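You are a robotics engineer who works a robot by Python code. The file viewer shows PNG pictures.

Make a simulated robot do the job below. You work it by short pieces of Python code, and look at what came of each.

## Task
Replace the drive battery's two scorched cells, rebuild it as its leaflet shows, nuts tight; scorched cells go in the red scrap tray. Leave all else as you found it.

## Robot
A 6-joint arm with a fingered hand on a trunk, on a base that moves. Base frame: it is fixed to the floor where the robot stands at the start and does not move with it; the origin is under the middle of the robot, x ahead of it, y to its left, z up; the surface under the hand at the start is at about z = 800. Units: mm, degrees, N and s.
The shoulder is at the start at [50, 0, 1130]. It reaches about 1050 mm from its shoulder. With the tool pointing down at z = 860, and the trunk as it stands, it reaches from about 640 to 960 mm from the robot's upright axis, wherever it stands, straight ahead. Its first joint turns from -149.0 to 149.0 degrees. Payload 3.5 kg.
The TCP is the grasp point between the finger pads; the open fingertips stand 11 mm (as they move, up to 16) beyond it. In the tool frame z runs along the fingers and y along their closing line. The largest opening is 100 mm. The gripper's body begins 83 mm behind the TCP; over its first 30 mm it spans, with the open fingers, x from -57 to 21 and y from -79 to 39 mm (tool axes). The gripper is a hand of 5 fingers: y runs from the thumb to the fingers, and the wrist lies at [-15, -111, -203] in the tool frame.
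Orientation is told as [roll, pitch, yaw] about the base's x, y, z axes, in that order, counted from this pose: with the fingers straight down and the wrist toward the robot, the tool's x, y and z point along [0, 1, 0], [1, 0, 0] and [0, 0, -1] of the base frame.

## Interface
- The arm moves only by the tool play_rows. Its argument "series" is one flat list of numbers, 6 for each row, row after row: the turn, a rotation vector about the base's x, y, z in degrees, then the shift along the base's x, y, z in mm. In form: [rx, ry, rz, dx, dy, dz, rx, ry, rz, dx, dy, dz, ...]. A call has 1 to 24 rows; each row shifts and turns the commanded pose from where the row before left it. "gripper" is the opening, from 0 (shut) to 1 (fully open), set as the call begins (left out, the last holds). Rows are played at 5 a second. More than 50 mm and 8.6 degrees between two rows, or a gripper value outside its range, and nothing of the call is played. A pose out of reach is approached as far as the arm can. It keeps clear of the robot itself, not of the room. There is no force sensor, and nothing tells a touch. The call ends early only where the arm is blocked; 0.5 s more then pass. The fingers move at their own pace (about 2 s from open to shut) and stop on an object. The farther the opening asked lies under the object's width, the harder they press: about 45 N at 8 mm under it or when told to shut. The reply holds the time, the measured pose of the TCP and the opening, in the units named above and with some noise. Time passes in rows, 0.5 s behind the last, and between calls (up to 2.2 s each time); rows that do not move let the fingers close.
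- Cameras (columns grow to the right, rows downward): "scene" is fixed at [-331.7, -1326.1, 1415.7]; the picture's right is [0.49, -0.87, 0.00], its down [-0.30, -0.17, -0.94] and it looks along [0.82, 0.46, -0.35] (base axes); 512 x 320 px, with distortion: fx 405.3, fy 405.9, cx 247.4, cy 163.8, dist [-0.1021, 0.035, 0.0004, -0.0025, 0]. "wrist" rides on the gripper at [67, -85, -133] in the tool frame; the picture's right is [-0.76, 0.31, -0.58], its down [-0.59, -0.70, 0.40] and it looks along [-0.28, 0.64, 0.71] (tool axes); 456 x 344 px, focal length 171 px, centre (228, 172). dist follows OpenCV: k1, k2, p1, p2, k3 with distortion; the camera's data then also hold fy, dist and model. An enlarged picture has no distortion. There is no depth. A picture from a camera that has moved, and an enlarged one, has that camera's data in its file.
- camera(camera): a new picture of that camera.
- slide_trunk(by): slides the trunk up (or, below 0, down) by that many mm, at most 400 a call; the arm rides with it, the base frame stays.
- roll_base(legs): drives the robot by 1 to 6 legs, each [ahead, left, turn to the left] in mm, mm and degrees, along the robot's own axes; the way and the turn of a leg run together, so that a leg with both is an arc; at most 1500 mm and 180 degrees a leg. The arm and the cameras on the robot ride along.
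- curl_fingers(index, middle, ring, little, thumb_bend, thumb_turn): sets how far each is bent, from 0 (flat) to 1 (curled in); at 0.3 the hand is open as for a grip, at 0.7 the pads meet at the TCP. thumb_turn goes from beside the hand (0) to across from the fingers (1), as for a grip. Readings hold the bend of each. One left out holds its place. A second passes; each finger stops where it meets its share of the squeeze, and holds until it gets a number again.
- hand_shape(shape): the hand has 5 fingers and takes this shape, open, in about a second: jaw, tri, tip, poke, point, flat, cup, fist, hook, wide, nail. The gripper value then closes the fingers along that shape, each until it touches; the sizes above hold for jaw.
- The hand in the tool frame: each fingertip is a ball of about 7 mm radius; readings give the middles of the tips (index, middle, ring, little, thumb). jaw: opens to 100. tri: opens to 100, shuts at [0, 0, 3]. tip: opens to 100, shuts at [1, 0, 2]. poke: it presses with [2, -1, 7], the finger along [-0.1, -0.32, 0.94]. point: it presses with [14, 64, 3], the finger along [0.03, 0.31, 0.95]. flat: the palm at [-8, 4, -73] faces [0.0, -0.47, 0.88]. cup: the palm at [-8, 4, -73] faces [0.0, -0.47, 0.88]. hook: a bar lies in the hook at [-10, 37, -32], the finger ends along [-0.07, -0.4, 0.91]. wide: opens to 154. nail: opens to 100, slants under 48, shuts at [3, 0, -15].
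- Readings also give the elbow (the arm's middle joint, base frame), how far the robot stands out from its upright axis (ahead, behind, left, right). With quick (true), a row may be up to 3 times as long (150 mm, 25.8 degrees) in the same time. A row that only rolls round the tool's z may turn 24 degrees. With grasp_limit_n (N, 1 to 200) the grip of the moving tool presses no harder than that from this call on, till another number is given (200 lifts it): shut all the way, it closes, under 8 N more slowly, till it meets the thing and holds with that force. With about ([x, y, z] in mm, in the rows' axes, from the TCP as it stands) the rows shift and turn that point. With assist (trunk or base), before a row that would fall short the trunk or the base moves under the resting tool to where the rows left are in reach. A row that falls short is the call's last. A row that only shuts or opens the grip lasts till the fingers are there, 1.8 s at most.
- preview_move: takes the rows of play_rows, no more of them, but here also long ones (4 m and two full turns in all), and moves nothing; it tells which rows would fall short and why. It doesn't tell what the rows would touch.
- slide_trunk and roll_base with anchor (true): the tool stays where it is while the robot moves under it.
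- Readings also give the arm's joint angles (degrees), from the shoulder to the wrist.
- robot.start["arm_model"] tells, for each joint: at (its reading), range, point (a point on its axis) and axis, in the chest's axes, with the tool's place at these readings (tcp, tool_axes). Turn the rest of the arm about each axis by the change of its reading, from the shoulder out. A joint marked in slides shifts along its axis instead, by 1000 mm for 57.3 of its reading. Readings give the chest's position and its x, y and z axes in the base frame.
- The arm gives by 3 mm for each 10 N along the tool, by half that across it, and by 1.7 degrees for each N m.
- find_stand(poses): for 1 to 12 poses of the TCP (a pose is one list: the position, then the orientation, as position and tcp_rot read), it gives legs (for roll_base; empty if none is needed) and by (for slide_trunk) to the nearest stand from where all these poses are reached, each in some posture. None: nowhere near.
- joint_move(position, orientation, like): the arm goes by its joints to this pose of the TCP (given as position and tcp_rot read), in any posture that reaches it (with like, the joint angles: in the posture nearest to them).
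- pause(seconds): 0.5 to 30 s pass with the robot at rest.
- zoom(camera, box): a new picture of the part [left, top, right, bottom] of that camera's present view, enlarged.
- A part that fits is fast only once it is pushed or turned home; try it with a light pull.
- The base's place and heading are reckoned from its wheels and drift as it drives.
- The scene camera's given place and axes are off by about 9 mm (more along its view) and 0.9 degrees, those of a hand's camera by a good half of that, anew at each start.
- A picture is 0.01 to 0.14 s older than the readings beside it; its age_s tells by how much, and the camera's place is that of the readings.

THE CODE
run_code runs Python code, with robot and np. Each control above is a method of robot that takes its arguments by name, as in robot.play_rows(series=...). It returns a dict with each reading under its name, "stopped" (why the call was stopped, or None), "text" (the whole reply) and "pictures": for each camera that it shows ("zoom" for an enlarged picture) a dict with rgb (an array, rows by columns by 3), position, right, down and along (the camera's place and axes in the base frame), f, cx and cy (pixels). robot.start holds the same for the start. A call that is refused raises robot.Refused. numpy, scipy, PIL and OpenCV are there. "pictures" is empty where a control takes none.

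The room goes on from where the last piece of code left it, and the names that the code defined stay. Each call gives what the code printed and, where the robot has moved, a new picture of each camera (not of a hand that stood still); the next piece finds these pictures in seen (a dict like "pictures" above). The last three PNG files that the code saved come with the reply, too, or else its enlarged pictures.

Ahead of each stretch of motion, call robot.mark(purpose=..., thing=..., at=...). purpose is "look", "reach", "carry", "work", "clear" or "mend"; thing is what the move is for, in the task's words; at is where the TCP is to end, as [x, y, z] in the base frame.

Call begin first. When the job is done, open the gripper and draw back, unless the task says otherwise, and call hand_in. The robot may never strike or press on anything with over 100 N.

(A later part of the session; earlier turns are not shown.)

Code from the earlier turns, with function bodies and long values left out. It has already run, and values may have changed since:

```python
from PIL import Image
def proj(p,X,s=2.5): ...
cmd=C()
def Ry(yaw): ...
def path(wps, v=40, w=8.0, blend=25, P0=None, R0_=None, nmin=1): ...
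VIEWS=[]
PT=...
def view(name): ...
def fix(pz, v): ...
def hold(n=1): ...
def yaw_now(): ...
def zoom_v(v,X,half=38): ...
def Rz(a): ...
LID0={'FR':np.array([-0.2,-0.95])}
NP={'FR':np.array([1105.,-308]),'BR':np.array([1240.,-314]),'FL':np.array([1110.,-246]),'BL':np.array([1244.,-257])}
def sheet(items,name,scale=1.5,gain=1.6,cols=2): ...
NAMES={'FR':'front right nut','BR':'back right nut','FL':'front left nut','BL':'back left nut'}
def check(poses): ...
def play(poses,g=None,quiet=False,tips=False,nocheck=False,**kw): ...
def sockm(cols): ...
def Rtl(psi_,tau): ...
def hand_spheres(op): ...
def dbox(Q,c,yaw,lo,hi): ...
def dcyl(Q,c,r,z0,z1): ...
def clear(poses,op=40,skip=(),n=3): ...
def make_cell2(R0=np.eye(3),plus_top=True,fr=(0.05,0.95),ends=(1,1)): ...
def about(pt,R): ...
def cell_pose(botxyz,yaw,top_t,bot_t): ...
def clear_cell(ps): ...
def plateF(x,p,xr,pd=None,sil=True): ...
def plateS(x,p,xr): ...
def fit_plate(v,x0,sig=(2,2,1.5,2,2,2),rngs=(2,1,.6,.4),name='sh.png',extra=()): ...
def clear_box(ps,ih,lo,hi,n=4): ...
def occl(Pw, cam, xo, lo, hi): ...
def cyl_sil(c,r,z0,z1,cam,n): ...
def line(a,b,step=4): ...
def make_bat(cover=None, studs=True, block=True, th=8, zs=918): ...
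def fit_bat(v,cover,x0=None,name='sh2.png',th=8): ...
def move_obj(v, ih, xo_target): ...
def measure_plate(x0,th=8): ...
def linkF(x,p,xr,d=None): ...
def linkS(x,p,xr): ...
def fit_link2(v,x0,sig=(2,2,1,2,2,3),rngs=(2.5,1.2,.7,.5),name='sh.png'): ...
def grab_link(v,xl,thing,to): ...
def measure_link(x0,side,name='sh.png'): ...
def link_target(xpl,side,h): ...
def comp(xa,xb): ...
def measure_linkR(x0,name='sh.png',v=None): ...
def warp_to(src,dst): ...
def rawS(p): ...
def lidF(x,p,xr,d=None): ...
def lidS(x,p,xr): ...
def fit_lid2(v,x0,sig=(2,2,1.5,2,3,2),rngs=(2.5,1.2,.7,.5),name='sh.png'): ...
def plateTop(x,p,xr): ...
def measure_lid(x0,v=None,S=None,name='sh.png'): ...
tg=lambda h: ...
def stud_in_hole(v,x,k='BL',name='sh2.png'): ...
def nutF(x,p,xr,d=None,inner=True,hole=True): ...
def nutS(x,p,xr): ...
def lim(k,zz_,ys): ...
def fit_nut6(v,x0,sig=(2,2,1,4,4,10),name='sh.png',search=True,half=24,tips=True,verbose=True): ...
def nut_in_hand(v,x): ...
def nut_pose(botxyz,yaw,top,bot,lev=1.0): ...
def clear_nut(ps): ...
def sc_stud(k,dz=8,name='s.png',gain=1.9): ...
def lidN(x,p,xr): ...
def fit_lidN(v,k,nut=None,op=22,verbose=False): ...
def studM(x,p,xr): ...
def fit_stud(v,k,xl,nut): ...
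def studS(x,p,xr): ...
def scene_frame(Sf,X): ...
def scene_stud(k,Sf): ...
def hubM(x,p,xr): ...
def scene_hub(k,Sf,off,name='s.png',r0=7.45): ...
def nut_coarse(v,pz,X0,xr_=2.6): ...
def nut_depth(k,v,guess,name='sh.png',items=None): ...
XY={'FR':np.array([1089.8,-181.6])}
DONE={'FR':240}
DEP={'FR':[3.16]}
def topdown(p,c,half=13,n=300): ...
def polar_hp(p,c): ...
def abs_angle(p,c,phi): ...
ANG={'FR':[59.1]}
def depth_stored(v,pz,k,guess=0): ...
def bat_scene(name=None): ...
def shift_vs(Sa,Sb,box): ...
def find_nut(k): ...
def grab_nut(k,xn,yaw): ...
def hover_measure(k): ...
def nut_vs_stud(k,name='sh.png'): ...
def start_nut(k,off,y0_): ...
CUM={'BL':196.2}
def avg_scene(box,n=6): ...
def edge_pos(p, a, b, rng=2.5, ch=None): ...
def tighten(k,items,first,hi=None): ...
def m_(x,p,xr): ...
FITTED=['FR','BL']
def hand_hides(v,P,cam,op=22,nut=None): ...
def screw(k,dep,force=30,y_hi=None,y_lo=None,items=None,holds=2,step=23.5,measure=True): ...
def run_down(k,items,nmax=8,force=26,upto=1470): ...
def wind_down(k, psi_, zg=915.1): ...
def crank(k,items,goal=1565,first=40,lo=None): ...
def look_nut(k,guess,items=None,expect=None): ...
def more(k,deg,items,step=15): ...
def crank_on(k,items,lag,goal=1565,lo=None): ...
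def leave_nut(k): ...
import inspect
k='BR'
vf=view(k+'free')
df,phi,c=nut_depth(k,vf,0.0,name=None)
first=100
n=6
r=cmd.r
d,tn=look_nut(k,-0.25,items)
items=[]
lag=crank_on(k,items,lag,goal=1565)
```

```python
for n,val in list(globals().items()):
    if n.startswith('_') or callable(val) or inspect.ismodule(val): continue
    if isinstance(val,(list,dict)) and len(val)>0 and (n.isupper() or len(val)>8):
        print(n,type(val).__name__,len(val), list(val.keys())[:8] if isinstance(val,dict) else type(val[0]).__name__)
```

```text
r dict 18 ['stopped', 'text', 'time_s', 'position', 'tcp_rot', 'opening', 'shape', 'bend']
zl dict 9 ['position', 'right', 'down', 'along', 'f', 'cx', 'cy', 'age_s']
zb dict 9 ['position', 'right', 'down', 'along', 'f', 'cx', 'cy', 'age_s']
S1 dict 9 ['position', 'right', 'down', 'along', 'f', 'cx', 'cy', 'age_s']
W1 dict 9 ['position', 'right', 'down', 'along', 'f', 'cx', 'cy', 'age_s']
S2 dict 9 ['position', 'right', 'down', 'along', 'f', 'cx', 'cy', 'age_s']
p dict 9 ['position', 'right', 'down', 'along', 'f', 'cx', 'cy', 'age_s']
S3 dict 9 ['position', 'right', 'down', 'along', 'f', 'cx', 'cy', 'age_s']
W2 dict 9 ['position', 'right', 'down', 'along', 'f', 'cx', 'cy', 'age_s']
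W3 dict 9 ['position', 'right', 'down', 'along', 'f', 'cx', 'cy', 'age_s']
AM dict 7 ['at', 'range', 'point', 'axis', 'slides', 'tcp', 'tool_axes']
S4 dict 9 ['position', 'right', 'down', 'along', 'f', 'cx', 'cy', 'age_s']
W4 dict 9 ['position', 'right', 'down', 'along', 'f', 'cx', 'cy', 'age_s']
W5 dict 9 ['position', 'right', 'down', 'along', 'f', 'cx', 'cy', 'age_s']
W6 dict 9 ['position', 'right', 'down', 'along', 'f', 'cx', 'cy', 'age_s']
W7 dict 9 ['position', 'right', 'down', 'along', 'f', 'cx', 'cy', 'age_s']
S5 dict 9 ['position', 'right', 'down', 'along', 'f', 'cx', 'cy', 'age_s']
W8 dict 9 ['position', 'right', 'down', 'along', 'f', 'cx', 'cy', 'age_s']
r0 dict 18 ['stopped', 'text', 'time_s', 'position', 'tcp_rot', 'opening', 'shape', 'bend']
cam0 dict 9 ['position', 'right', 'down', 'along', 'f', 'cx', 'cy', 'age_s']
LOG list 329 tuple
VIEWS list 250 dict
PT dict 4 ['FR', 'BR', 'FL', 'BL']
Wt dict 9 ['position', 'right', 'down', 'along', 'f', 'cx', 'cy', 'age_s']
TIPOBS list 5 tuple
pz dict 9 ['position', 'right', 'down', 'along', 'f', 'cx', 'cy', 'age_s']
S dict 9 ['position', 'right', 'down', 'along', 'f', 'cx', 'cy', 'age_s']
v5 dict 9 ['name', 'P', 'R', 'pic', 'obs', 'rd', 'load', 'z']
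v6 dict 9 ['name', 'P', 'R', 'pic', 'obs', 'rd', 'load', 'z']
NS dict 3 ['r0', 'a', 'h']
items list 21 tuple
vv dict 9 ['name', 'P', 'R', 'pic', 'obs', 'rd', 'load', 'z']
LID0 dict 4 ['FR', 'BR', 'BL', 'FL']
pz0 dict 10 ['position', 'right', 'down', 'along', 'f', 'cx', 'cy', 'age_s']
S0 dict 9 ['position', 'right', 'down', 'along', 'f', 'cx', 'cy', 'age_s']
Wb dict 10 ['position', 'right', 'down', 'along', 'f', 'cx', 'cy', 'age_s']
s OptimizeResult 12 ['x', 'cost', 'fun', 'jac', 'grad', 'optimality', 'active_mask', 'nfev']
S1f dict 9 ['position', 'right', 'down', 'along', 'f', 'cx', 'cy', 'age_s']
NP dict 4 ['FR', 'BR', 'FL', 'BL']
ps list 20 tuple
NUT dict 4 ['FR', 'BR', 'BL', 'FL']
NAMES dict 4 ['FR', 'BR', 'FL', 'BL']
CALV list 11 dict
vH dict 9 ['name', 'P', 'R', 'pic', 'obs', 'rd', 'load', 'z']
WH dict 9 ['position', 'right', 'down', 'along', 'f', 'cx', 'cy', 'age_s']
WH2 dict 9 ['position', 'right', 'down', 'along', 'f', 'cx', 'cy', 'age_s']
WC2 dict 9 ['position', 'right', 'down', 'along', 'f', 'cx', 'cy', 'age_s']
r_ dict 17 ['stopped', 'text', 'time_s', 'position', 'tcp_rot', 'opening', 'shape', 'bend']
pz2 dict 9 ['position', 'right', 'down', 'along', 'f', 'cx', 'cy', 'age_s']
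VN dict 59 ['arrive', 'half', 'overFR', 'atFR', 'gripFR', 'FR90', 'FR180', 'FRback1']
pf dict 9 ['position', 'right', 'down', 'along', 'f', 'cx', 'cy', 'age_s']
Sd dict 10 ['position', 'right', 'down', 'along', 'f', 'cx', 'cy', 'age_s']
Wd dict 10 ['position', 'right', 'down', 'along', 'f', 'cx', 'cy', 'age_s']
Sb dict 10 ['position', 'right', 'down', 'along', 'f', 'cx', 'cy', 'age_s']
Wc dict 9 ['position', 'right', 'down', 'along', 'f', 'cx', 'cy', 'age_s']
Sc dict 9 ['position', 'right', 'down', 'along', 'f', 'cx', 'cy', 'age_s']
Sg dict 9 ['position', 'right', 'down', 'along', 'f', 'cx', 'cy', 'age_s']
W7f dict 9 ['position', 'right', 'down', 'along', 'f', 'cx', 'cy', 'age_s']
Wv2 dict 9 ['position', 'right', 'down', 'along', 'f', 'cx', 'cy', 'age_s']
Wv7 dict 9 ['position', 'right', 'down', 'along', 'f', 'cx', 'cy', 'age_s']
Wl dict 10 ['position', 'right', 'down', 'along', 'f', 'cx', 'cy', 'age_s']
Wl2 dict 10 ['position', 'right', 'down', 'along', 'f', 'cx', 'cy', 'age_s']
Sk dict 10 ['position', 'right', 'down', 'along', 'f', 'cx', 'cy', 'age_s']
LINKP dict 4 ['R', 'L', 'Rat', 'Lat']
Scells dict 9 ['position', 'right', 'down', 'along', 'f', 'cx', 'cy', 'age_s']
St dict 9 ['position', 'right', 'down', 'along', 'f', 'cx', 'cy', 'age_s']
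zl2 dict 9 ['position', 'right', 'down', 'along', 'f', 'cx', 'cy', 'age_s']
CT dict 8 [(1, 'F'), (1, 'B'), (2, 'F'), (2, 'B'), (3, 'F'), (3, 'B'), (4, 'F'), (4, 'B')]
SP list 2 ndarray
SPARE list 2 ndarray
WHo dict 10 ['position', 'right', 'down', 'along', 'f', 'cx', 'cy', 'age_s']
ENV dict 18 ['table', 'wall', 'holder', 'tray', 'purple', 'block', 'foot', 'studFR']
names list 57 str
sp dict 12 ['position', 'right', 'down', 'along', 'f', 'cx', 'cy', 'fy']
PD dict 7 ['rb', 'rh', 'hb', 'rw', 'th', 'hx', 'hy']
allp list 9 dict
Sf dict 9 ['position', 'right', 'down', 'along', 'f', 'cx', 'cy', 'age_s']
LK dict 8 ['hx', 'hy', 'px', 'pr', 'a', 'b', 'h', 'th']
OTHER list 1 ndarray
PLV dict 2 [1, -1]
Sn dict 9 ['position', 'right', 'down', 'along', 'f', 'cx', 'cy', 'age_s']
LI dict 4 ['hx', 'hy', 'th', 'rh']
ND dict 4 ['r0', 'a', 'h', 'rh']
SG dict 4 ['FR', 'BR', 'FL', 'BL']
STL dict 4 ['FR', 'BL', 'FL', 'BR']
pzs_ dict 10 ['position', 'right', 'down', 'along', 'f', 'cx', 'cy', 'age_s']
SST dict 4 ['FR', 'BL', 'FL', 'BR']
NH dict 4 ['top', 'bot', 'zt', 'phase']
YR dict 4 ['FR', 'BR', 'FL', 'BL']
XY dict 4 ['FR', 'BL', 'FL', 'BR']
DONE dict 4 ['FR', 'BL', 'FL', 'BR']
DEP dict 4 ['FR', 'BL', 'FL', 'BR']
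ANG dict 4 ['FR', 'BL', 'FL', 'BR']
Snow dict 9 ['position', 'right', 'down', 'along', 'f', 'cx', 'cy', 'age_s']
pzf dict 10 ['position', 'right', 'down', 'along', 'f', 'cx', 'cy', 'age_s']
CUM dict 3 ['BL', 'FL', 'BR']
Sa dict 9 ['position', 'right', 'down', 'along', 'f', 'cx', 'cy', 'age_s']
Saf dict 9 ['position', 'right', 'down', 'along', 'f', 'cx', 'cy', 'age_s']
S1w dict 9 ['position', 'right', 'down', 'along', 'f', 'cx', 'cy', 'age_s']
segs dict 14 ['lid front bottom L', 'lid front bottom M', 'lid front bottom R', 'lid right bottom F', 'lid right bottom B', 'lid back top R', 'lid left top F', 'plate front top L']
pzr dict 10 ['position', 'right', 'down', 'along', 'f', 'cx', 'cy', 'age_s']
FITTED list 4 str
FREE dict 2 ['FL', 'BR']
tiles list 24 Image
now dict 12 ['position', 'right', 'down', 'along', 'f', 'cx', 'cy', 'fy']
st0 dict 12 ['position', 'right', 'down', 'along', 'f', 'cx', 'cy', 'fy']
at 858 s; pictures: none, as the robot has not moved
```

```python
for i in list(range(2,17))+list(range(19,27))+list(range(29,39))+list(range(41,49)):
    v=VIEWS[i]; zz=v.get('z')
    yaw=np.degrees(np.arctan2(v['R'][1,1],v['R'][0,1]))
    print(i,v['name'],v['P'].round(1),round(yaw,1),type(zz).__name__, (len(zz) if isinstance(zz,(list,dict)) else None), v['rd'].get('opening'), v['rd'].get('time_s'), list(v.keys())[6:])
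print(LID0,NP)
```

```text
2 overFR [1094. -187.  940.] -93.0 dict 2 43.8 10.0 ['rd', 'fit']
3 atFR [1090.  -182.7  914. ] -93.0 dict 2 43.8 11.3 ['z', 'fit']
4 gripFR [1090.  -182.7  914. ] -93.0 dict 2 12.7 13.3 ['load', 'z', 'fit']
5 FR90 [1090.  -182.7  914. ] -3.0 dict 4 12.1 15.1 ['load', 'z', 'fit']
6 FR180 [1090.  -182.7  914. ] 87.0 dict 4 11.2 16.8 ['load', 'z', 'fit']
7 FRback1 [1090.  -182.7  914. ] -93.0 dict 2 40.0 20.7 ['z', 'fit']
8 FRs2 [1090.1 -182.3  916.5] 74.4 NoneType None 15.2 25.9 ['load']
9 FRs [1090.1 -182.3  917. ] 74.4 NoneType None 15.0 32.9 ['load']
10 FRs [1090.1 -182.3  917.5] 74.4 NoneType None 14.1 40.3 ['load']
11 FRs [1090.1 -182.3  918. ] 73.0 NoneType None 13.7 47.3 ['load']
12 FRs [1090.1 -182.3  918.5] 73.0 NoneType None 12.4 54.8 ['load']
13 FRs [1090.1 -182.3  919.5] 127.0 NoneType None 13.7 62.5 ['load']
14 FRs [1090.1 -182.3  920.2] 127.0 dict 1 15.2 70.9 ['load', 'z', 'fit']
15 FRs [1090.2 -182.3  920.2] 127.0 NoneType None 13.9 78.4 ['load']
16 FRpull [1090.2 -182.3  923.7] 127.0 NoneType None 14.0 79.0 ['load']
19 atBR [1162.3 -186.8  912.5] -109.0 dict 1 37.0 90.4 ['z', 'fit']
20 BRs [1162.3 -186.8  912.5] 125.0 NoneType None 11.7 94.1 ['load']
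21 BRs [1162.3 -186.8  913. ] 125.0 NoneType None 17.5 101.9 ['load']
22 BRs [1162.3 -186.8  913.7] 125.0 NoneType None 17.3 109.6 ['load']
23 BRs [1162.3 -186.8  914.4] 125.0 NoneType None 16.0 117.3 ['load']
24 BRs [1162.3 -186.8  915. ] 125.0 NoneType None 15.6 125.2 ['load']
25 BRs [1162.3 -186.8  915.6] 125.0 NoneType None 13.7 132.8 ['load']
26 BRs [1162.3 -186.8  921.3] 125.0 NoneType None 18.8 140.6 ['load']
29 atBL [1174.9   14.7  912.5] -79.0 dict 4 39.5 152.1 ['z', 'fit']
30 BLs [1174.3   13.6  912.5] 106.0 dict 2 11.9 156.6 ['load', 'z', 'fit']
31 BLs [1174.5   13.3  913. ] 106.0 NoneType None 15.2 163.8 ['load']
32 BLs [1174.5   13.3  913.5] 106.0 NoneType None 16.7 170.6 ['load']
33 BLs [1174.5   13.3  914. ] 106.0 NoneType None 19.0 177.7 ['load']
34 BLs [1174.5   13.3  914.6] 106.0 NoneType None 18.2 184.8 ['load']
35 BLs [1174.5   13.3  915.1] 106.0 NoneType None 17.7 191.8 ['load']
36 BLs [1174.5   13.3  915.6] 106.0 NoneType None 18.2 198.5 ['load']
37 BLs [1174.5   13.3  916.1] 106.0 NoneType None 19.6 205.4 ['load']
38 BLs [1174.5   13.3  921.6] 106.0 NoneType None 18.6 212.2 ['load']
41 atFL [1102.5   17.6  912.5] -94.0 dict 2 38.3 223.3 ['z']
42 FLs [1102.5   17.6  912.5] 141.0 NoneType None 10.9 227.4 ['load']
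43 FLs [1102.5   17.3  913.2] 141.0 NoneType None 14.5 235.2 ['load']
44 FLs [1102.5   17.3  913.8] 141.0 NoneType None 15.5 242.9 ['load']
45 FLs [1102.5   17.3  914.5] 141.0 NoneType None 14.5 251.0 ['load']
46 FLs [1102.5   17.3  915.1] 141.0 NoneType None 18.7 258.7 ['load']
47 FLs [1102.5   17.3  915.8] 141.0 NoneType None 19.0 266.5 ['load']
48 FLs [1102.5   17.3  921.4] 141.0 NoneType None 18.9 274.3 ['load']
{'FR': array([0.41, 0.13]), 'BR': array([ 0.18, -0.86]), 'BL': array([-0.08,  0.36]), 'FL': array([0.69, 0.13])} {'FR': array([1105., -308.]), 'BR': array([1240., -314.]), 'FL': array([1110., -246.]), 'BL': array([1244., -257.])}
at 858 s; pictures: none, as the robot has not moved
```

```python
for i in (2,3,4,5,6,7,14,19,29,30,41):
    v=VIEWS[i]; print(i,v['name'],[(kk,np.asarray(p['rgb']).shape,round(p['f'])) for kk,p in v['z'].items()])
PTnow={a:b.copy() for a,b in PT.items()}
print(PTnow)
```

```text
2 overFR [('FR', (344, 456, 3), 1029), ('BR', (344, 456, 3), 1027)]
3 atFR [('FR', (344, 456, 3), 1029), ('BR', (344, 456, 3), 1027)]
4 gripFR [('FR', (344, 456, 3), 1029), ('BR', (344, 456, 3), 1029)]
5 FR90 [('FR', (344, 456, 3), 1029), ('FL', (344, 456, 3), 1027), ('BL', (344, 456, 3), 1027), ('BR', (344, 456, 3), 1029)]
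6 FR180 [('FR', (344, 456, 3), 1029), ('FL', (344, 456, 3), 1029), ('BL', (344, 456, 3), 1027), ('BR', (344, 456, 3), 1029)]
7 FRback1 [('FR', (344, 456, 3), 1029), ('BR', (344, 456, 3), 1029)]
14 FRs [('BR', (344, 456, 3), 1029)]
19 atBR [('BR', (344, 456, 3), 1027)]
29 atBL [('BL', (344, 456, 3), 1027), ('FR', (344, 456, 3), 1027), ('BR', (344, 456, 3), 1029), ('FL', (344, 456, 3), 1027)]
30 BLs [('BL', (344, 456, 3), 1029), ('FL', (344, 456, 3), 1027)]
41 atFL [('FL', (344, 456, 3), 1027), ('BL', (344, 456, 3), 1029)]
{'FR': array([1087.57, -179.19,  918.  ]), 'BR': array([1159.57, -179.21,  918.  ]), 'FL': array([1087.63,   20.81,  918.  ]), 'BL': array([1159.63,   20.79,  918.  ])}
at 858 s; pictures: none, as the robot has not moved
```

```python
old={'FR':np.array([1089.4,-182.2,918.]),'BR':np.array([1161.3,-186.6,918.]),'BL':np.array([1173.7,13.2,918.]),'FL':np.array([1101.8,17.5,918.])}
tiles=[]
try:
    for kk in old: PT[kk]=old[kk]
    for i,kk,g_ in [(2,'FR',-.3),(3,'FR',-.3),(4,'FR',-.3),(5,'FR',-.3),(6,'FR',0),(7,'FR',0),(19,'BR',-.3),(29,'BL',-.3),(30,'BL',0),(41,'BL',0),(41,'FL',-.3)]:
        v=VIEWS[i]
        try:
            pz=fix(v['z'][kk],v); c=depth_stored(v,pz,kk,g_); print('     c',c.round(2))
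            u=proj(pz,c,1).ravel(); a=np.asarray(pz['rgb']).astype(float); x0,y0=int(u[0])-80,int(u[1])-70
            cr=a[max(y0,0):y0+140,max(x0,0):x0+160]; cr=np.clip(255*(cr/max(40,np.percentile(cr,97)))**0.7,0,255).astype(np.uint8)
            tiles.append(Image.fromarray(cr).resize((320,280),Image.BICUBIC))
        except Exception as e: print(i,'err',e)
finally:
    for kk in PTnow: PT[kk]=PTnow[kk].copy()
im=Image.new('RGB',(320*4,280*3))
for j,t in enumerate(tiles): im.paste(t,(320*(j%4),280*(j//4)))
im.save('sh.png')
```

```text
overFR FR top over tip -0.25 side 0.04 r 2.0 sc 10.5 angle 206.2 [ 0.69 -0.05 -0.66  1.    0.31 -0.12]
     c [1089.34 -181.93  917.71]
atFR FR top over tip -0.34 side 0.02 r 2.0 sc 9.1 angle 206.6 [ 0.52  0.07 -0.52  1.    0.35  0.  ]
     c [1089.31 -181.86  917.71]
gripFR FR top over tip -0.64 side 0.0 r 2.0 sc 10.4 angle 203.5 [ 0.39  0.43 -0.35  1.    0.48  0.29]
     c [1089.49 -181.62  917.71]
FR90 FR top over tip -0.16 side 0.08 r 2.0 sc 7.8 angle 290.5 [ 0.12  0.26  0.34 -0.04  1.    0.44]
     c [1089.46 -182.01  917.71]
FR180 FR top over tip -0.27 side -0.2 r 2.0 sc 12.7 angle 28.5 [ 1.    0.03 -0.12 -0.07  0.31  0.06]
     c [1089.24 -182.14  918.01]
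FRback1 FR top over tip 0.21 side 0.03 r 2.0 sc 11.1 angle 38.1 [ 1.   -0.03 -0.26  0.09 -0.02 -0.08]
     c [1089.29 -181.98  918.01]
atBR BR top over tip -0.31 side 0.05 r 2.0 sc 11.6 angle 206.7 [ 0.43  0.28 -0.51  1.    0.23 -0.22]
     c [1161.07 -186.38  917.71]
atBL BL top over tip -0.38 side -0.01 r 2.0 sc 8.3 angle 205.6 [ 0.77  0.18 -0.5   1.    0.38  0.12]
     c [1173.39   13.54  917.71]
BLs BL top over tip 0.19 side 0.12 r 2.0 sc 13.3 angle 20.0 [ 1.    0.02 -0.06  0.13 -0.06 -0.04]
     c [1173.54   13.97  918.  ]
atFL BL top over tip 3.0 side 0.02 r 1.9 sc 5.6 angle 100.5 [ 0.74  1.   -0.37 -0.02 -0.22 -0.61]
     c [1173.33   13.72  918.  ]
atFL FL top over tip -0.41 side 0.02 r 2.0 sc 8.0 angle 207.1 [ 0.9   0.09 -0.67  1.    0.28 -0.04]
     c [1101.46   16.89  917.71]
at 858 s; pictures: sh.png
```

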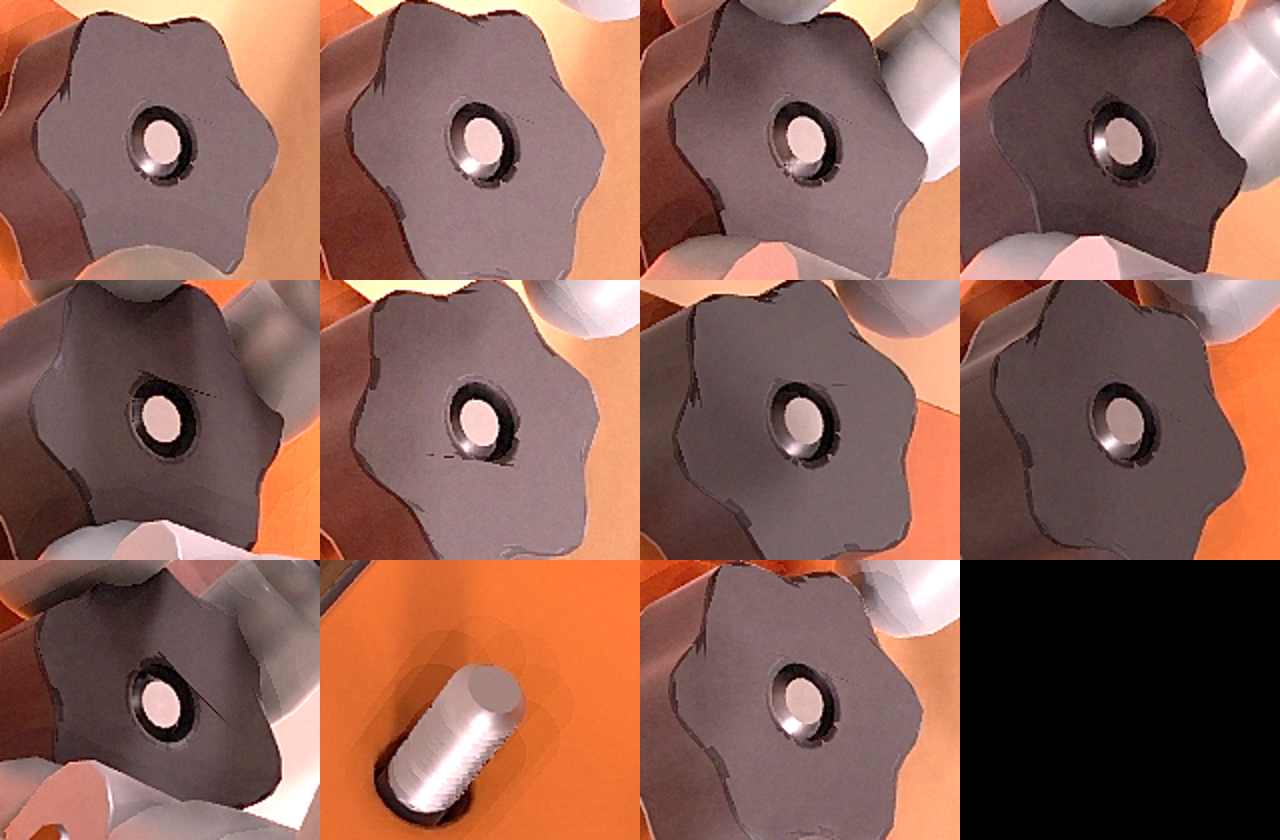

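```python
print(np.round(DEP['FR'],2)); print(np.round(ANG['FR'],1)); print(DONE)
for i in range(135,156):
    v=VIEWS[i]; yaw=np.degrees(np.arctan2(v['R'][1,1],v['R'][0,1]))
    print(i,v['name'],v['P'].round(1),round(yaw,1),v['rd'].get('tcp_rot'),v['rd'].get('opening'),v['rd'].get('time_s'),v['rd']['fingertips'][4],list(v.get('z',{}).keys()))
```

```text
[ 3.16  2.46  1.9   1.53  0.91  0.2  -0.2  -0.32 -0.4  -0.4  -0.76 -0.8
 -0.68 -0.6  -0.56 -0.48 -0.36]
[ 59.1 180.1 294.3 173.7 127.  102.2  78.4  57.8  57.6  52.8  49.1  50.1
  50.3  35.8]
{'FR': 1717, 'BL': np.float64(1691.0), 'FL': 1606, 'BR': np.float64(1328.0292743344241)}
135 nut_m [1090.7 -180.7  931.3] 127.0 [0.3, -1.1, 127.0] 17.4 537.2 [2.4, -17.3, 2.1] []
136 nut_m [1090.7 -180.6  925.3] 127.0 [0.3, -1.0, 127.0] 17.4 538.3 [0.9, -17.5, 3.0] []
137 nut_m [1089.9 -181.2  916.7] 127.0 [0.2, -0.2, 126.9] 18.2 539.2 [-0.1, -17.7, 1.9] []
138 FRt1 [1089.9 -181.2  916.7] -113.0 [0.2, 0.2, -112.7] 17.4 542.0 [2.1, -16.7, 3.4] []
139 FRt [1089.8 -181.6  916.6] -113.0 [-0.1, -0.1, -112.8] 15.4 549.8 [0.4, -17.0, 3.0] []
140 FRt [1089.8 -181.6  915.9] -113.0 [0.2, -0.1, -113.2] 16.7 557.5 [0.1, -17.2, 2.1] []
141 FRt [1089.8 -181.6  915.3] -113.0 [0.3, 0.3, -113.0] 19.1 565.1 [-0.2, -17.1, 1.6] []
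142 FRt [1089.8 -181.6  915.1] -113.0 [0.3, 0.1, -112.8] 14.6 573.2 [0.8, -15.3, 2.0] []
143 FRt [1089.8 -181.6  914.5] -113.0 [0.2, -0.2, -113.3] 5.4 581.3 [0.0, -16.8, 1.9] []
144 FRt [1089.8 -181.6  913.7] 7.0 [0.1, 0.0, 6.6] 11.2 588.1 [0.3, -15.2, 0.7] []
145 FRt [1089.8 -181.6  913.7] -38.0 [-0.2, -0.3, -38.5] 11.1 589.1 [0.3, -15.2, 0.7] []
146 FRt [1089.8 -181.6  913.7] -63.0 [0.3, -0.1, -63.4] 11.1 590.1 [0.3, -15.2, 0.7] []
147 FRt [1089.8 -181.6  913.7] -88.0 [0.4, -0.2, -88.1] 11.4 591.1 [0.3, -15.2, 0.7] []
148 FRt [1089.8 -181.6  913.7] -113.0 [0.1, -0.4, -112.9] 11.4 592.0 [-0.9, -16.0, 1.3] []
149 FRt [1089.8 -181.6  913.7] -127.0 [0.4, -0.4, -126.9] 11.1 592.8 [-6.8, -15.9, 2.1] []
150 FRt [1089.8 -181.6  913.7] -135.0 [0.5, -0.4, -134.9] 7.6 593.5 [-6.8, -15.9, 2.1] []
151 FRt [1089.8 -181.6  913.3] -2.0 [-0.6, 0.2, -2.7] 35.7 596.8 [-0.3, -25.9, 3.2] []
152 FRt [1089.8 -181.6  913.3] -32.0 [-0.4, 0.0, -31.9] 3.6 598.9 [-6.7, -16.6, 4.9] []
153 FRt [1089.8 -181.6  913.3] -47.0 [-0.4, 0.0, -47.0] 0.1 599.9 [-12.5, -11.9, 2.9] []
154 FRt [1089.8 -181.6  939.3] -47.0 [0.0, 0.1, -47.2] 46.7 601.9 [-0.6, -28.3, 1.4] []
155 nutBL_again [1244.2 -256.8  840. ] 39.0 [0.0, 0.3, 38.9] 37.9 605.8 [-0.4, -27.2, 2.5] []
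at 858 s; pictures: none, as the robot has not moved
```

```python
k='FR'; XY[k]=np.array([1088.2,-179.5]); CUM[k]=1543.; ANG[k]=[40.9]
ps=path([(np.r_[1110,-179.5,941.],Ry(-78)),(np.r_[XY[k],934.],Ry(-65))],v=22,w=8,blend=12)
print(len(ps)); clear(ps,op=41,n=4)
print(check(ps))
```

```text
7
[('nutFR', (np.float64(10.2), 6, 5)), ('studFR', (np.float64(18.4), 5, 5)), ('lid', (np.float64(21.5), 6, 5)), ('studBR', (np.float64(22.2), 0, 5))]
True
at 858 s; pictures: scene, wrist
```

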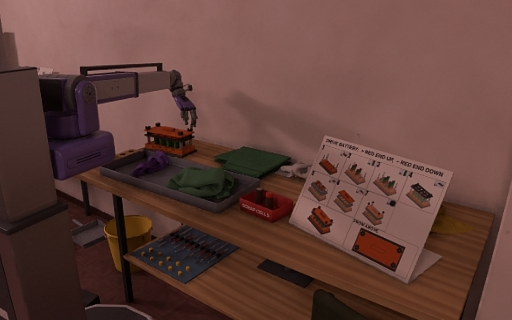

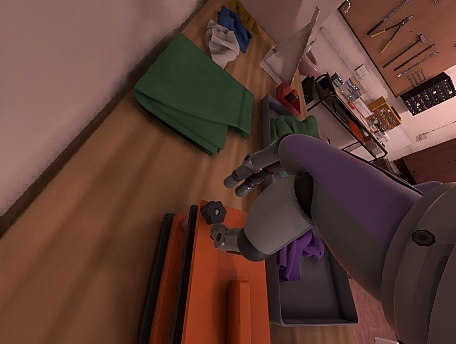

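```python
robot.mark(purpose='reach',thing=NAMES[k],at=[XY[k][0],XY[k][1],915.1])
play(ps,tips=True)
items=[]; v=view('FRfree'); d,phi,c=nut_depth(k,v,-0.35,name=None,items=items); depth_stored(v,zoom_v(v,PT[k],half=26),k,-0.35)
print('phase',(phi-yaw_now())%60)
sheet(items,'sh.png',scale=0.9,gain=1.6,cols=2)
```

```text
t 860.7 cmd [1088.2 -179.5  934. ] [  0.   0. -65.] | err [-0.7 -1.  -1.9] [-0.13  0.27 -0.1 ] open 40.9 stop None q [-16.2, 83.7, 0.0, 7.1, -37.2, -79.8, 86.6] chest z 1202.3
  tips [[9.5, 27.2, 5.0], [-8.2, 26.8, 4.2], [-24.1, -17.3, -40.8], [-32.6, -16.3, -48.9], [0.6, -28.1, 2.8]] bend [0.54, 0.54, 0.94, 0.96, 0.53, 1.0]
FR top over tip -0.32 (side 0 score 1.01 ) phi 42.8 centre [1088.49 -179.41  917.66] coarse 0.395
FRfree FR top over tip -0.28 side 0.0 r 2.0 sc 9.2 angle 42.8 [ 1.   -0.12 -0.09  0.04 -0.02 -0.05]
phase 47.79279310896766
at 861 s; pictures: scene, wrist, sh.png
```

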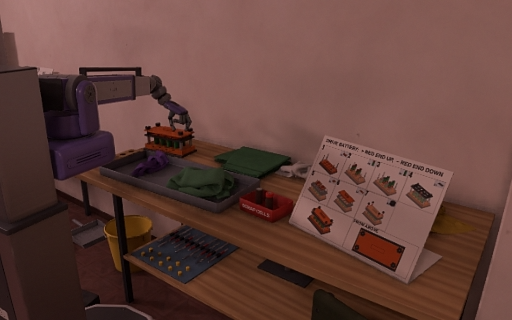

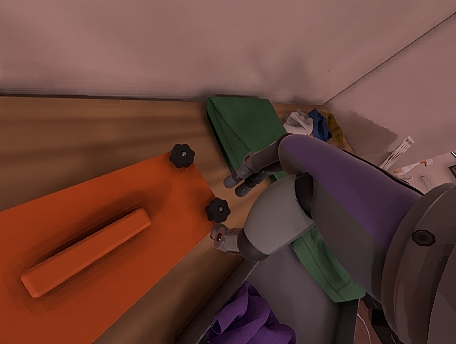

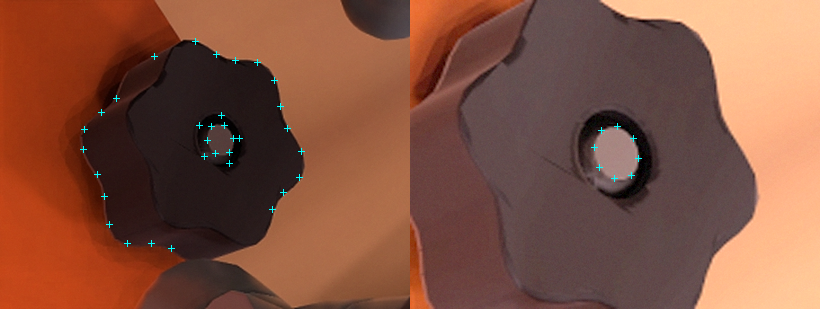

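```python
ANG[k]=[42.8]; CUM[k]=1540.; XY[k]=np.array([1088.4,-179.4])
P0=cmd.P.copy(); Pe=np.r_[XY[k],915.1]
play([(P0+(Pe-P0)*f,Ry(-65+1.8*f)) for f in (0.45,0.85,1.0)],quiet=True)
print(cmd.r['position'])
robot.mark(purpose='work',thing=NAMES[k]+', tightened',at=Pe.tolist())
first=22; n=2
play(hold(4)+[(cmd.P.copy(),Rz(-first*(i+1)/n)@cmd.R) for i in range(n)],g=0,grasp_limit_n=200,quiet=True); r=cmd.r
print('  tips',[r['fingertips'][i] for i in(0,1,4)],'ring',r['bend'][2],'err',(np.array(r['position'])-cmd.P).round(1),'yaw',r['tcp_rot'][2],yaw_now())
items=[]; d,tn=look_nut(k,-0.35,items,expect=10); CUM[k]+=tn; lag=first-tn; print(CUM[k],lag)
sheet(items,'sh.png',scale=0.9,gain=1.6,cols=3)
```

```text
[1088.1, -180.5, 913.7]
  tips [[10.0, 14.1, 4.1], [-9.4, 10.3, 3.0], [-3.5, -16.5, 2.5]] ring 1.0 err [-2.4  0.2  0.9] yaw -85.3 -85.19999999999997
FR top over tip -0.72 (side 0.2 score 0.99 ) phi 37.9 centre [1087.84 -179.79  917.66] coarse 0.238
  angle 37.9 [ 1.   -0.06 -0.1   0.12 -0.02  0.  ] nut turned 4.9
1544.8834616146269 17.11653838537302
at 864 s; pictures: scene, wrist, sh.png
```

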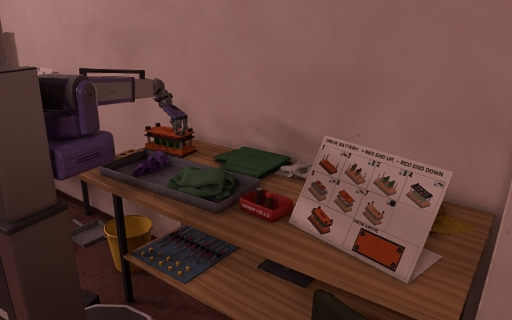

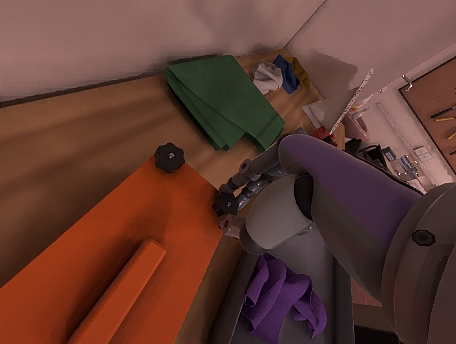

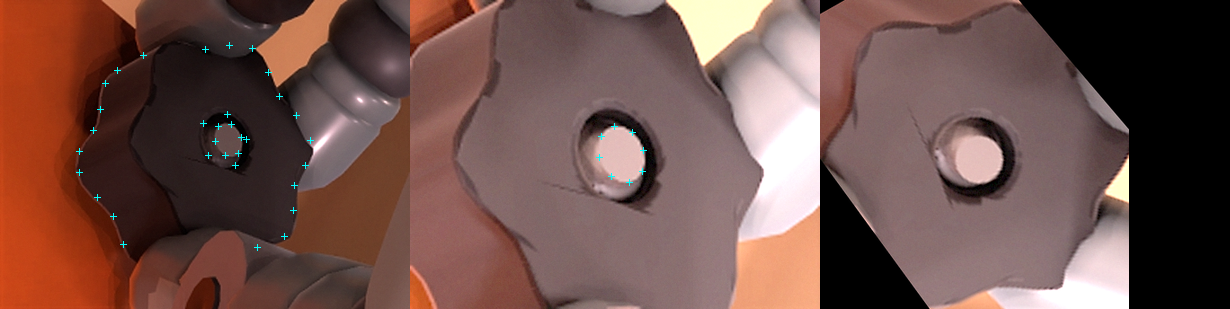

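```python
items=[]
lag=crank_on(k,items,lag,goal=1563,lo=-120)
print(CUM[k],lag,yaw_now())
sheet(items[1::3],'sh.png',scale=0.6,gain=1.6,cols=4)
```

```text
tips [[9.9, 14.5, 3.1], [-9.3, 11.3, 2.7], [-5.5, -14.1, 1.7]] err [-2.3 -2.  -1.6] yaw -94.9 cmd -95.2 hand turned 10
FR top over tip -0.76 (side 0 score 1.06 ) phi 37.9 centre [1087.61 -180.52  917.71] coarse 0.277
  angle 37.9 [ 1.   -0.   -0.19  0.12 -0.02  0.07] nut turned 0.1
  total 1545 lag 27
grip at its limit [-5.5, -14.1, 1.7] 911.8
1544.9491021802503 27.050897819749487 -95.19999999999997
at 865 s; pictures: scene, wrist, sh.png
```

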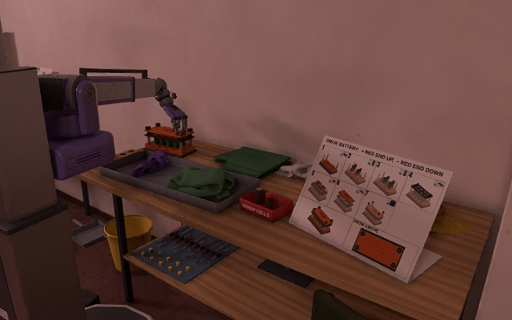

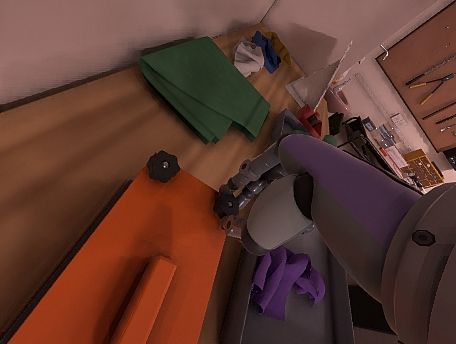

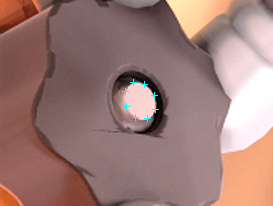

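```python
Pend=np.array([1030.,-200.,1040.])
P0=cmd.P.copy(); R0c=cmd.R.copy()
up=[(P0+[0,0,7],R0c),(P0+[0,0,26],R0c)]
ps=path([(P0+[-8,-3,65],Ry(-90)),(Pend,Ry(-60))],v=30,w=8,blend=25,P0=up[-1][0],R0_=R0c)
print(len(ps)); clear(ps,op=100,n=3); print(check(up+ps))
robot.mark(purpose='clear',thing=NAMES[k],at=Pend.tolist())
play(hold(2)+up,g=0.40,tips=True)
v=view('FRfree'); it=[]; d,phi,c=nut_depth(k,v,-0.35,name=None,items=it); depth_stored(v,zoom_v(v,PT[k],half=26),k,-0.35)
assert cmd.r['opening']>36
play(ps,g=1.0,tips=True)
sheet(it,'sh.png',scale=0.9,gain=1.6,cols=2)
```

```text
7
[('handle', (np.float64(35.8), 0, 5)), ('lid', (np.float64(41.1), 0, 5)), ('nutFR', (np.float64(44.8), 0, 5))]
True
t 866.9 cmd [1088.4 -179.4  941.1] [  0.    0.  -95.2] | err [-1.8 -1.  -0.6] [0.02 0.2  0.2 ] open 39.5 stop None q [-16.4, 84.9, 0.0, 10.3, -34.4, -98.6, 110.3] chest z 1202.5
  tips [[9.0, 27.0, 3.9], [-9.6, 26.7, 3.7], [-22.5, -16.5, -40.3], [-32.6, -16.2, -49.4], [0.6, -28.8, 2.5]] bend [0.53, 0.54, 0.94, 0.96, 0.54, 1.0]
FR top over tip -0.4 (side 0.1 score 0.96 ) phi 39.7 centre [1088.16 -179.97  917.66] coarse 0.296
FRfree FR top over tip -0.4 side 0.01 r 2.0 sc 10.4 angle 39.0 [ 1.   -0.08 -0.14  0.12 -0.07 -0.01]
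t 868.8 cmd [1030. -200. 1040.] [  0.   0. -60.] | err [-0.9  0.3  0.1] [ 0.05 -0.09  0.1 ] open 99.8 stop None q [-15.5, 94.5, 0.0, 2.8, -35.6, -84.9, 75.6] chest z 1202.5
  tips [[9.2, 56.3, 0.5], [-8.9, 56.9, 4.0], [-22.5, -16.5, -40.3], [-32.6, -16.2, -49.4], [-1.2, -59.0, 3.3]] bend [0.3, 0.3, 0.94, 0.96, 0.26, 0.98]
at 869 s; pictures: scene, wrist, sh.png
```

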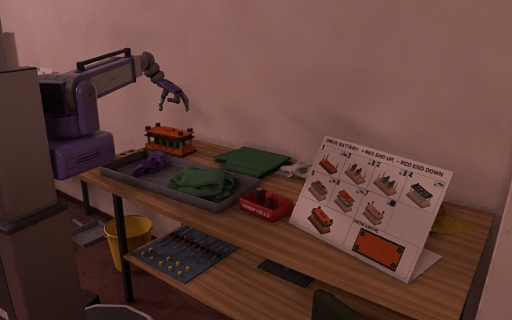

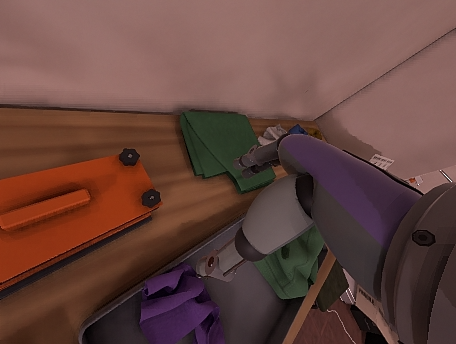

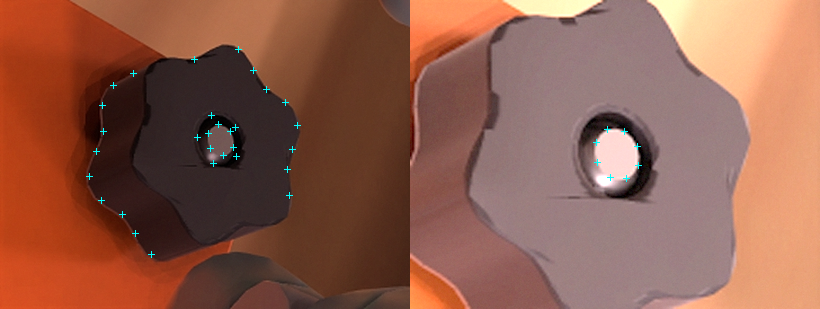

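```python
def zs(box,name,gain=1.7,sc=2):
    p=robot.zoom(camera='scene',box=box)['pictures']['zoom']; a=np.asarray(p['rgb']).astype(float)
    im=Image.fromarray(np.clip(a*gain,0,255).astype(np.uint8)); im=im.resize((im.width*sc,im.height*sc),Image.BICUBIC); im.save(name); return p
zs([128,112,212,165],'f1.png',gain=2.0)
zs([228,178,308,228],'f2.png',gain=2.0)
zs([270,125,470,290],'f3.png',gain=1.5)
```

```text
at 869 s; pictures: f1.png, f2.png, f3.png
```

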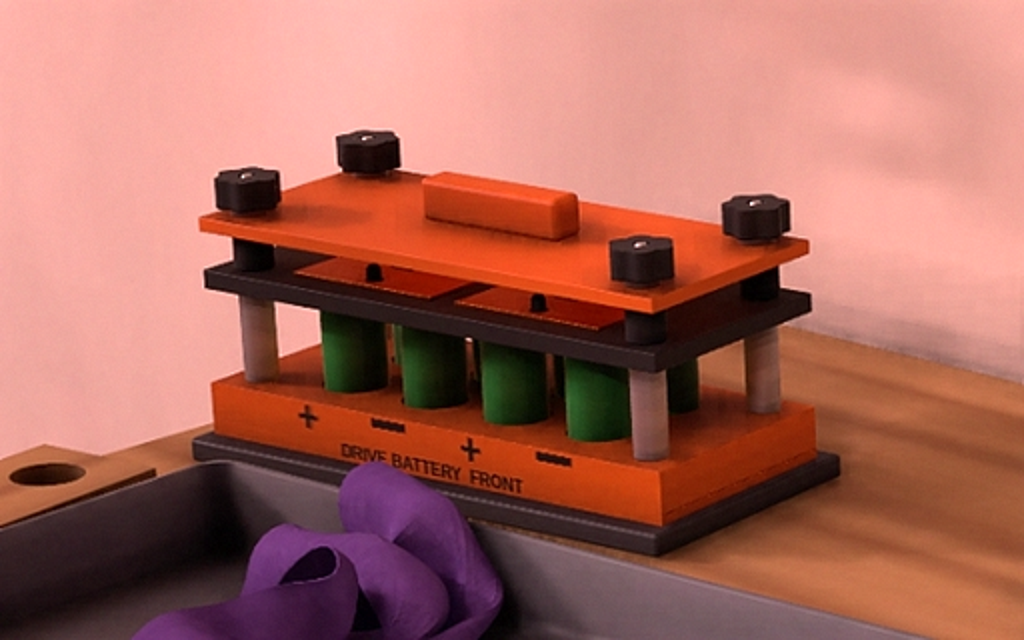

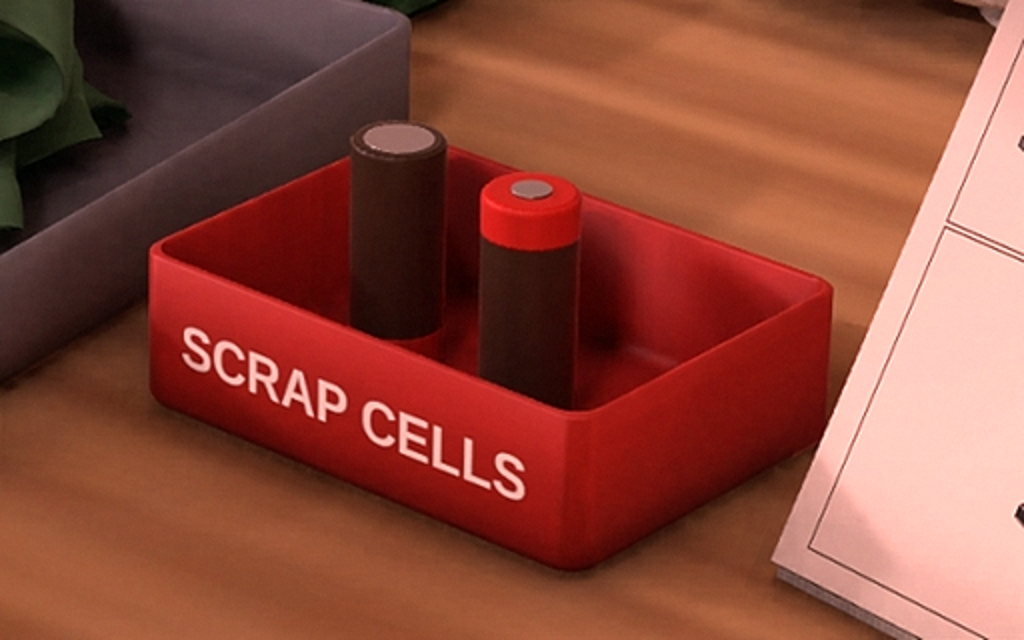

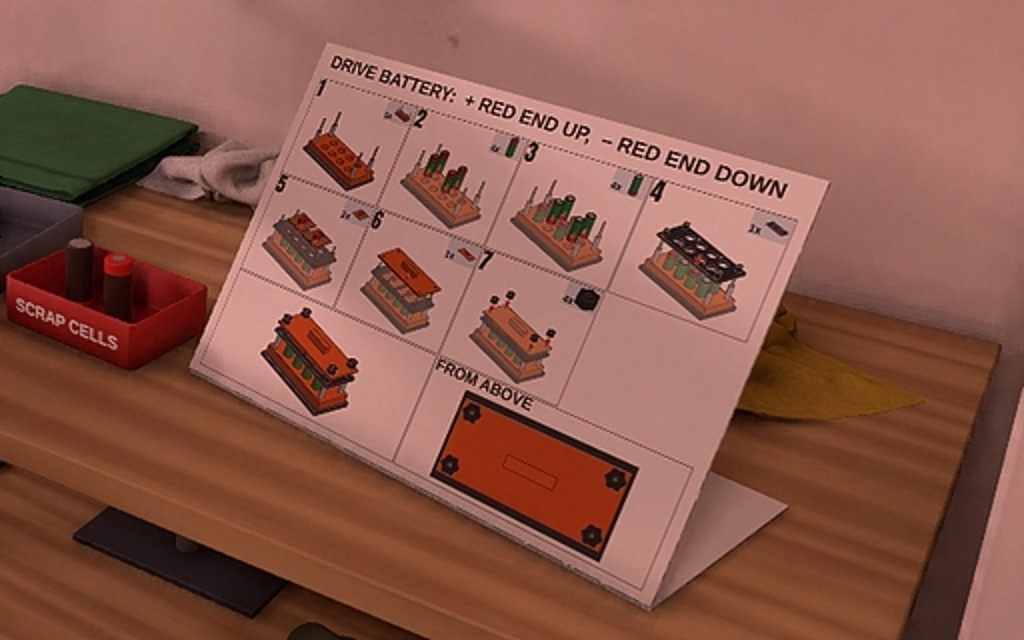

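```python
A=np.asarray(robot.start['pictures']['scene']['rgb']).astype(float); B=np.asarray(robot.camera(camera='scene')['pictures']['scene']['rgb']).astype(float)
D=np.abs(A/A.mean()-B/B.mean()).max(2); D=np.clip(D*300,0,255)
im=Image.new('RGB',(1024,1920))
for j,a in enumerate([np.clip(A*1.5,0,255),np.clip(B*1.5,0,255),np.stack([D]*3,-1)]):
    im.paste(Image.fromarray(a.astype(np.uint8)).resize((1024,640),Image.BICUBIC),(0,640*j))
im.save('cmp.png')
```

```text
at 869 s; pictures: cmp.png
```

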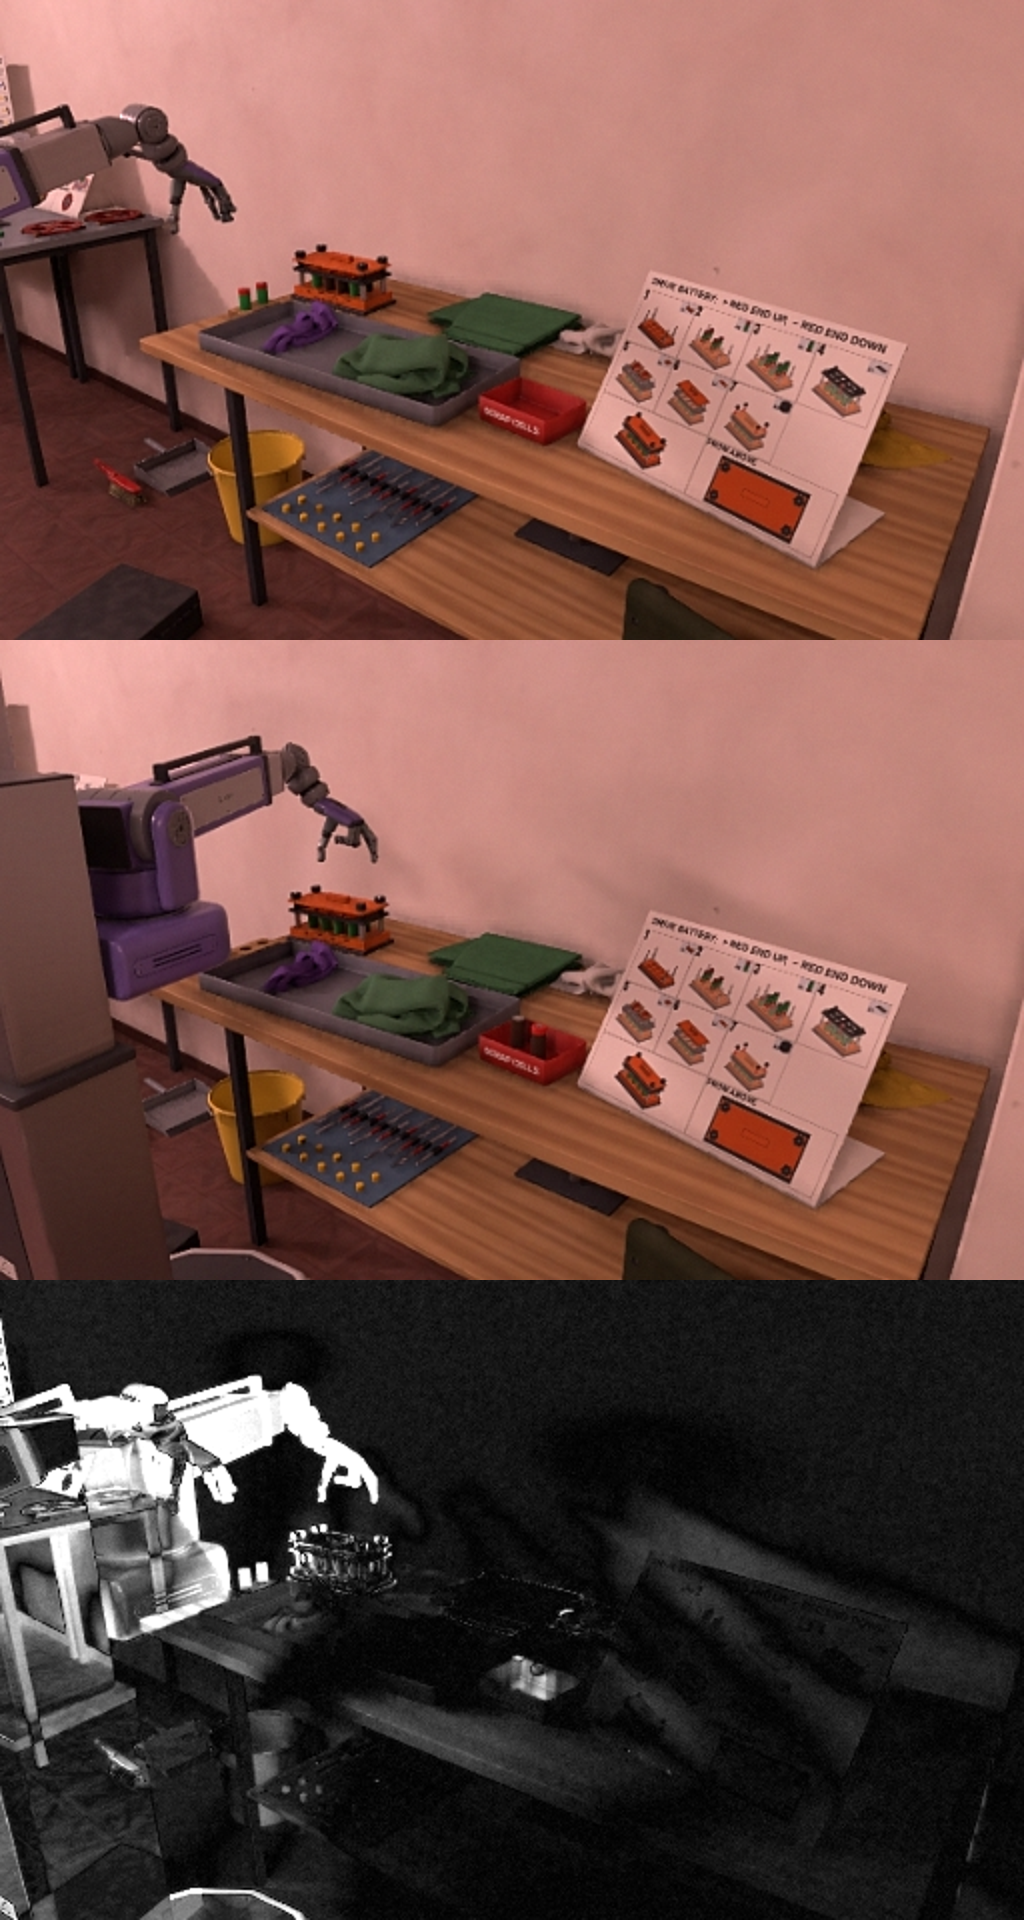

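```python
im=Image.new('RGB',(1100,880))
for j,a in enumerate([A,B]):
    im.paste(Image.fromarray(np.clip(a[142:186,208:318]*1.8,0,255).astype(np.uint8)).resize((1100,440),Image.BICUBIC),(0,440*j))
im.save('cmp.png')
```

```text
at 869 s; pictures: cmp.png
```

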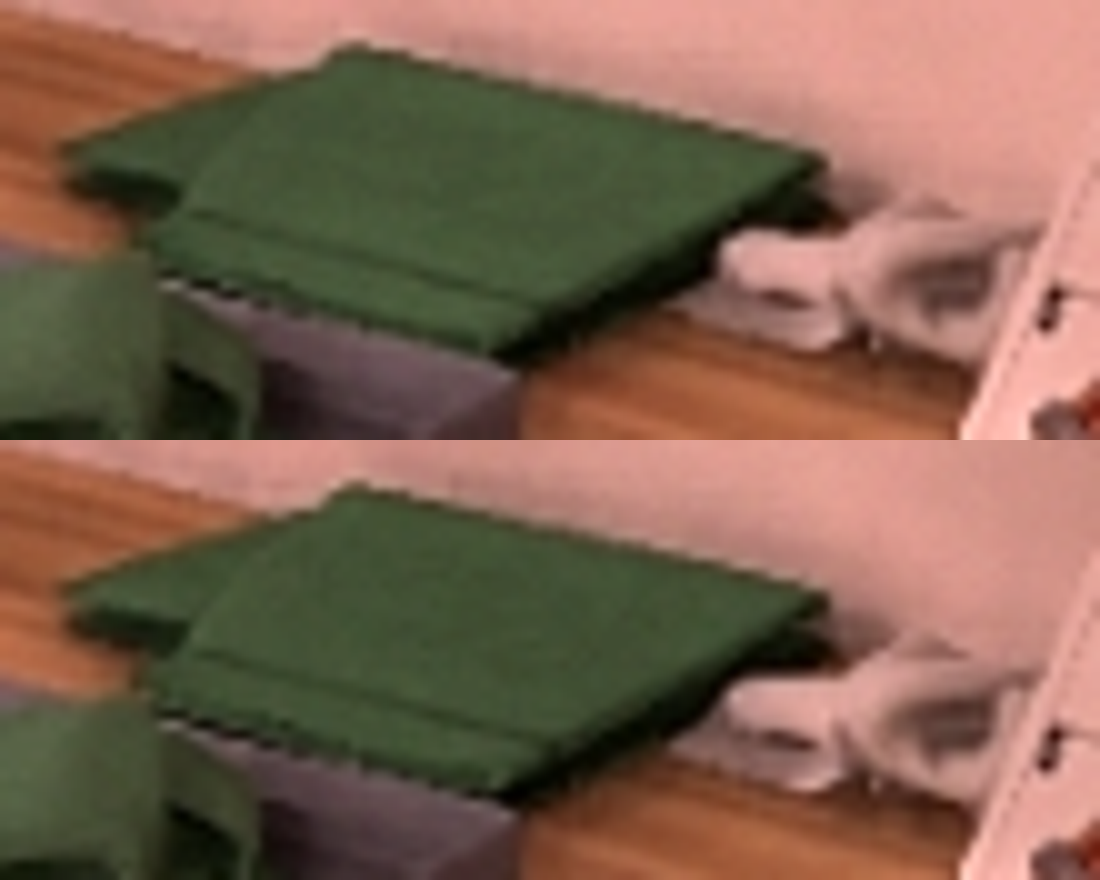

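Request:
hand_in()

```text
Handed in.
```

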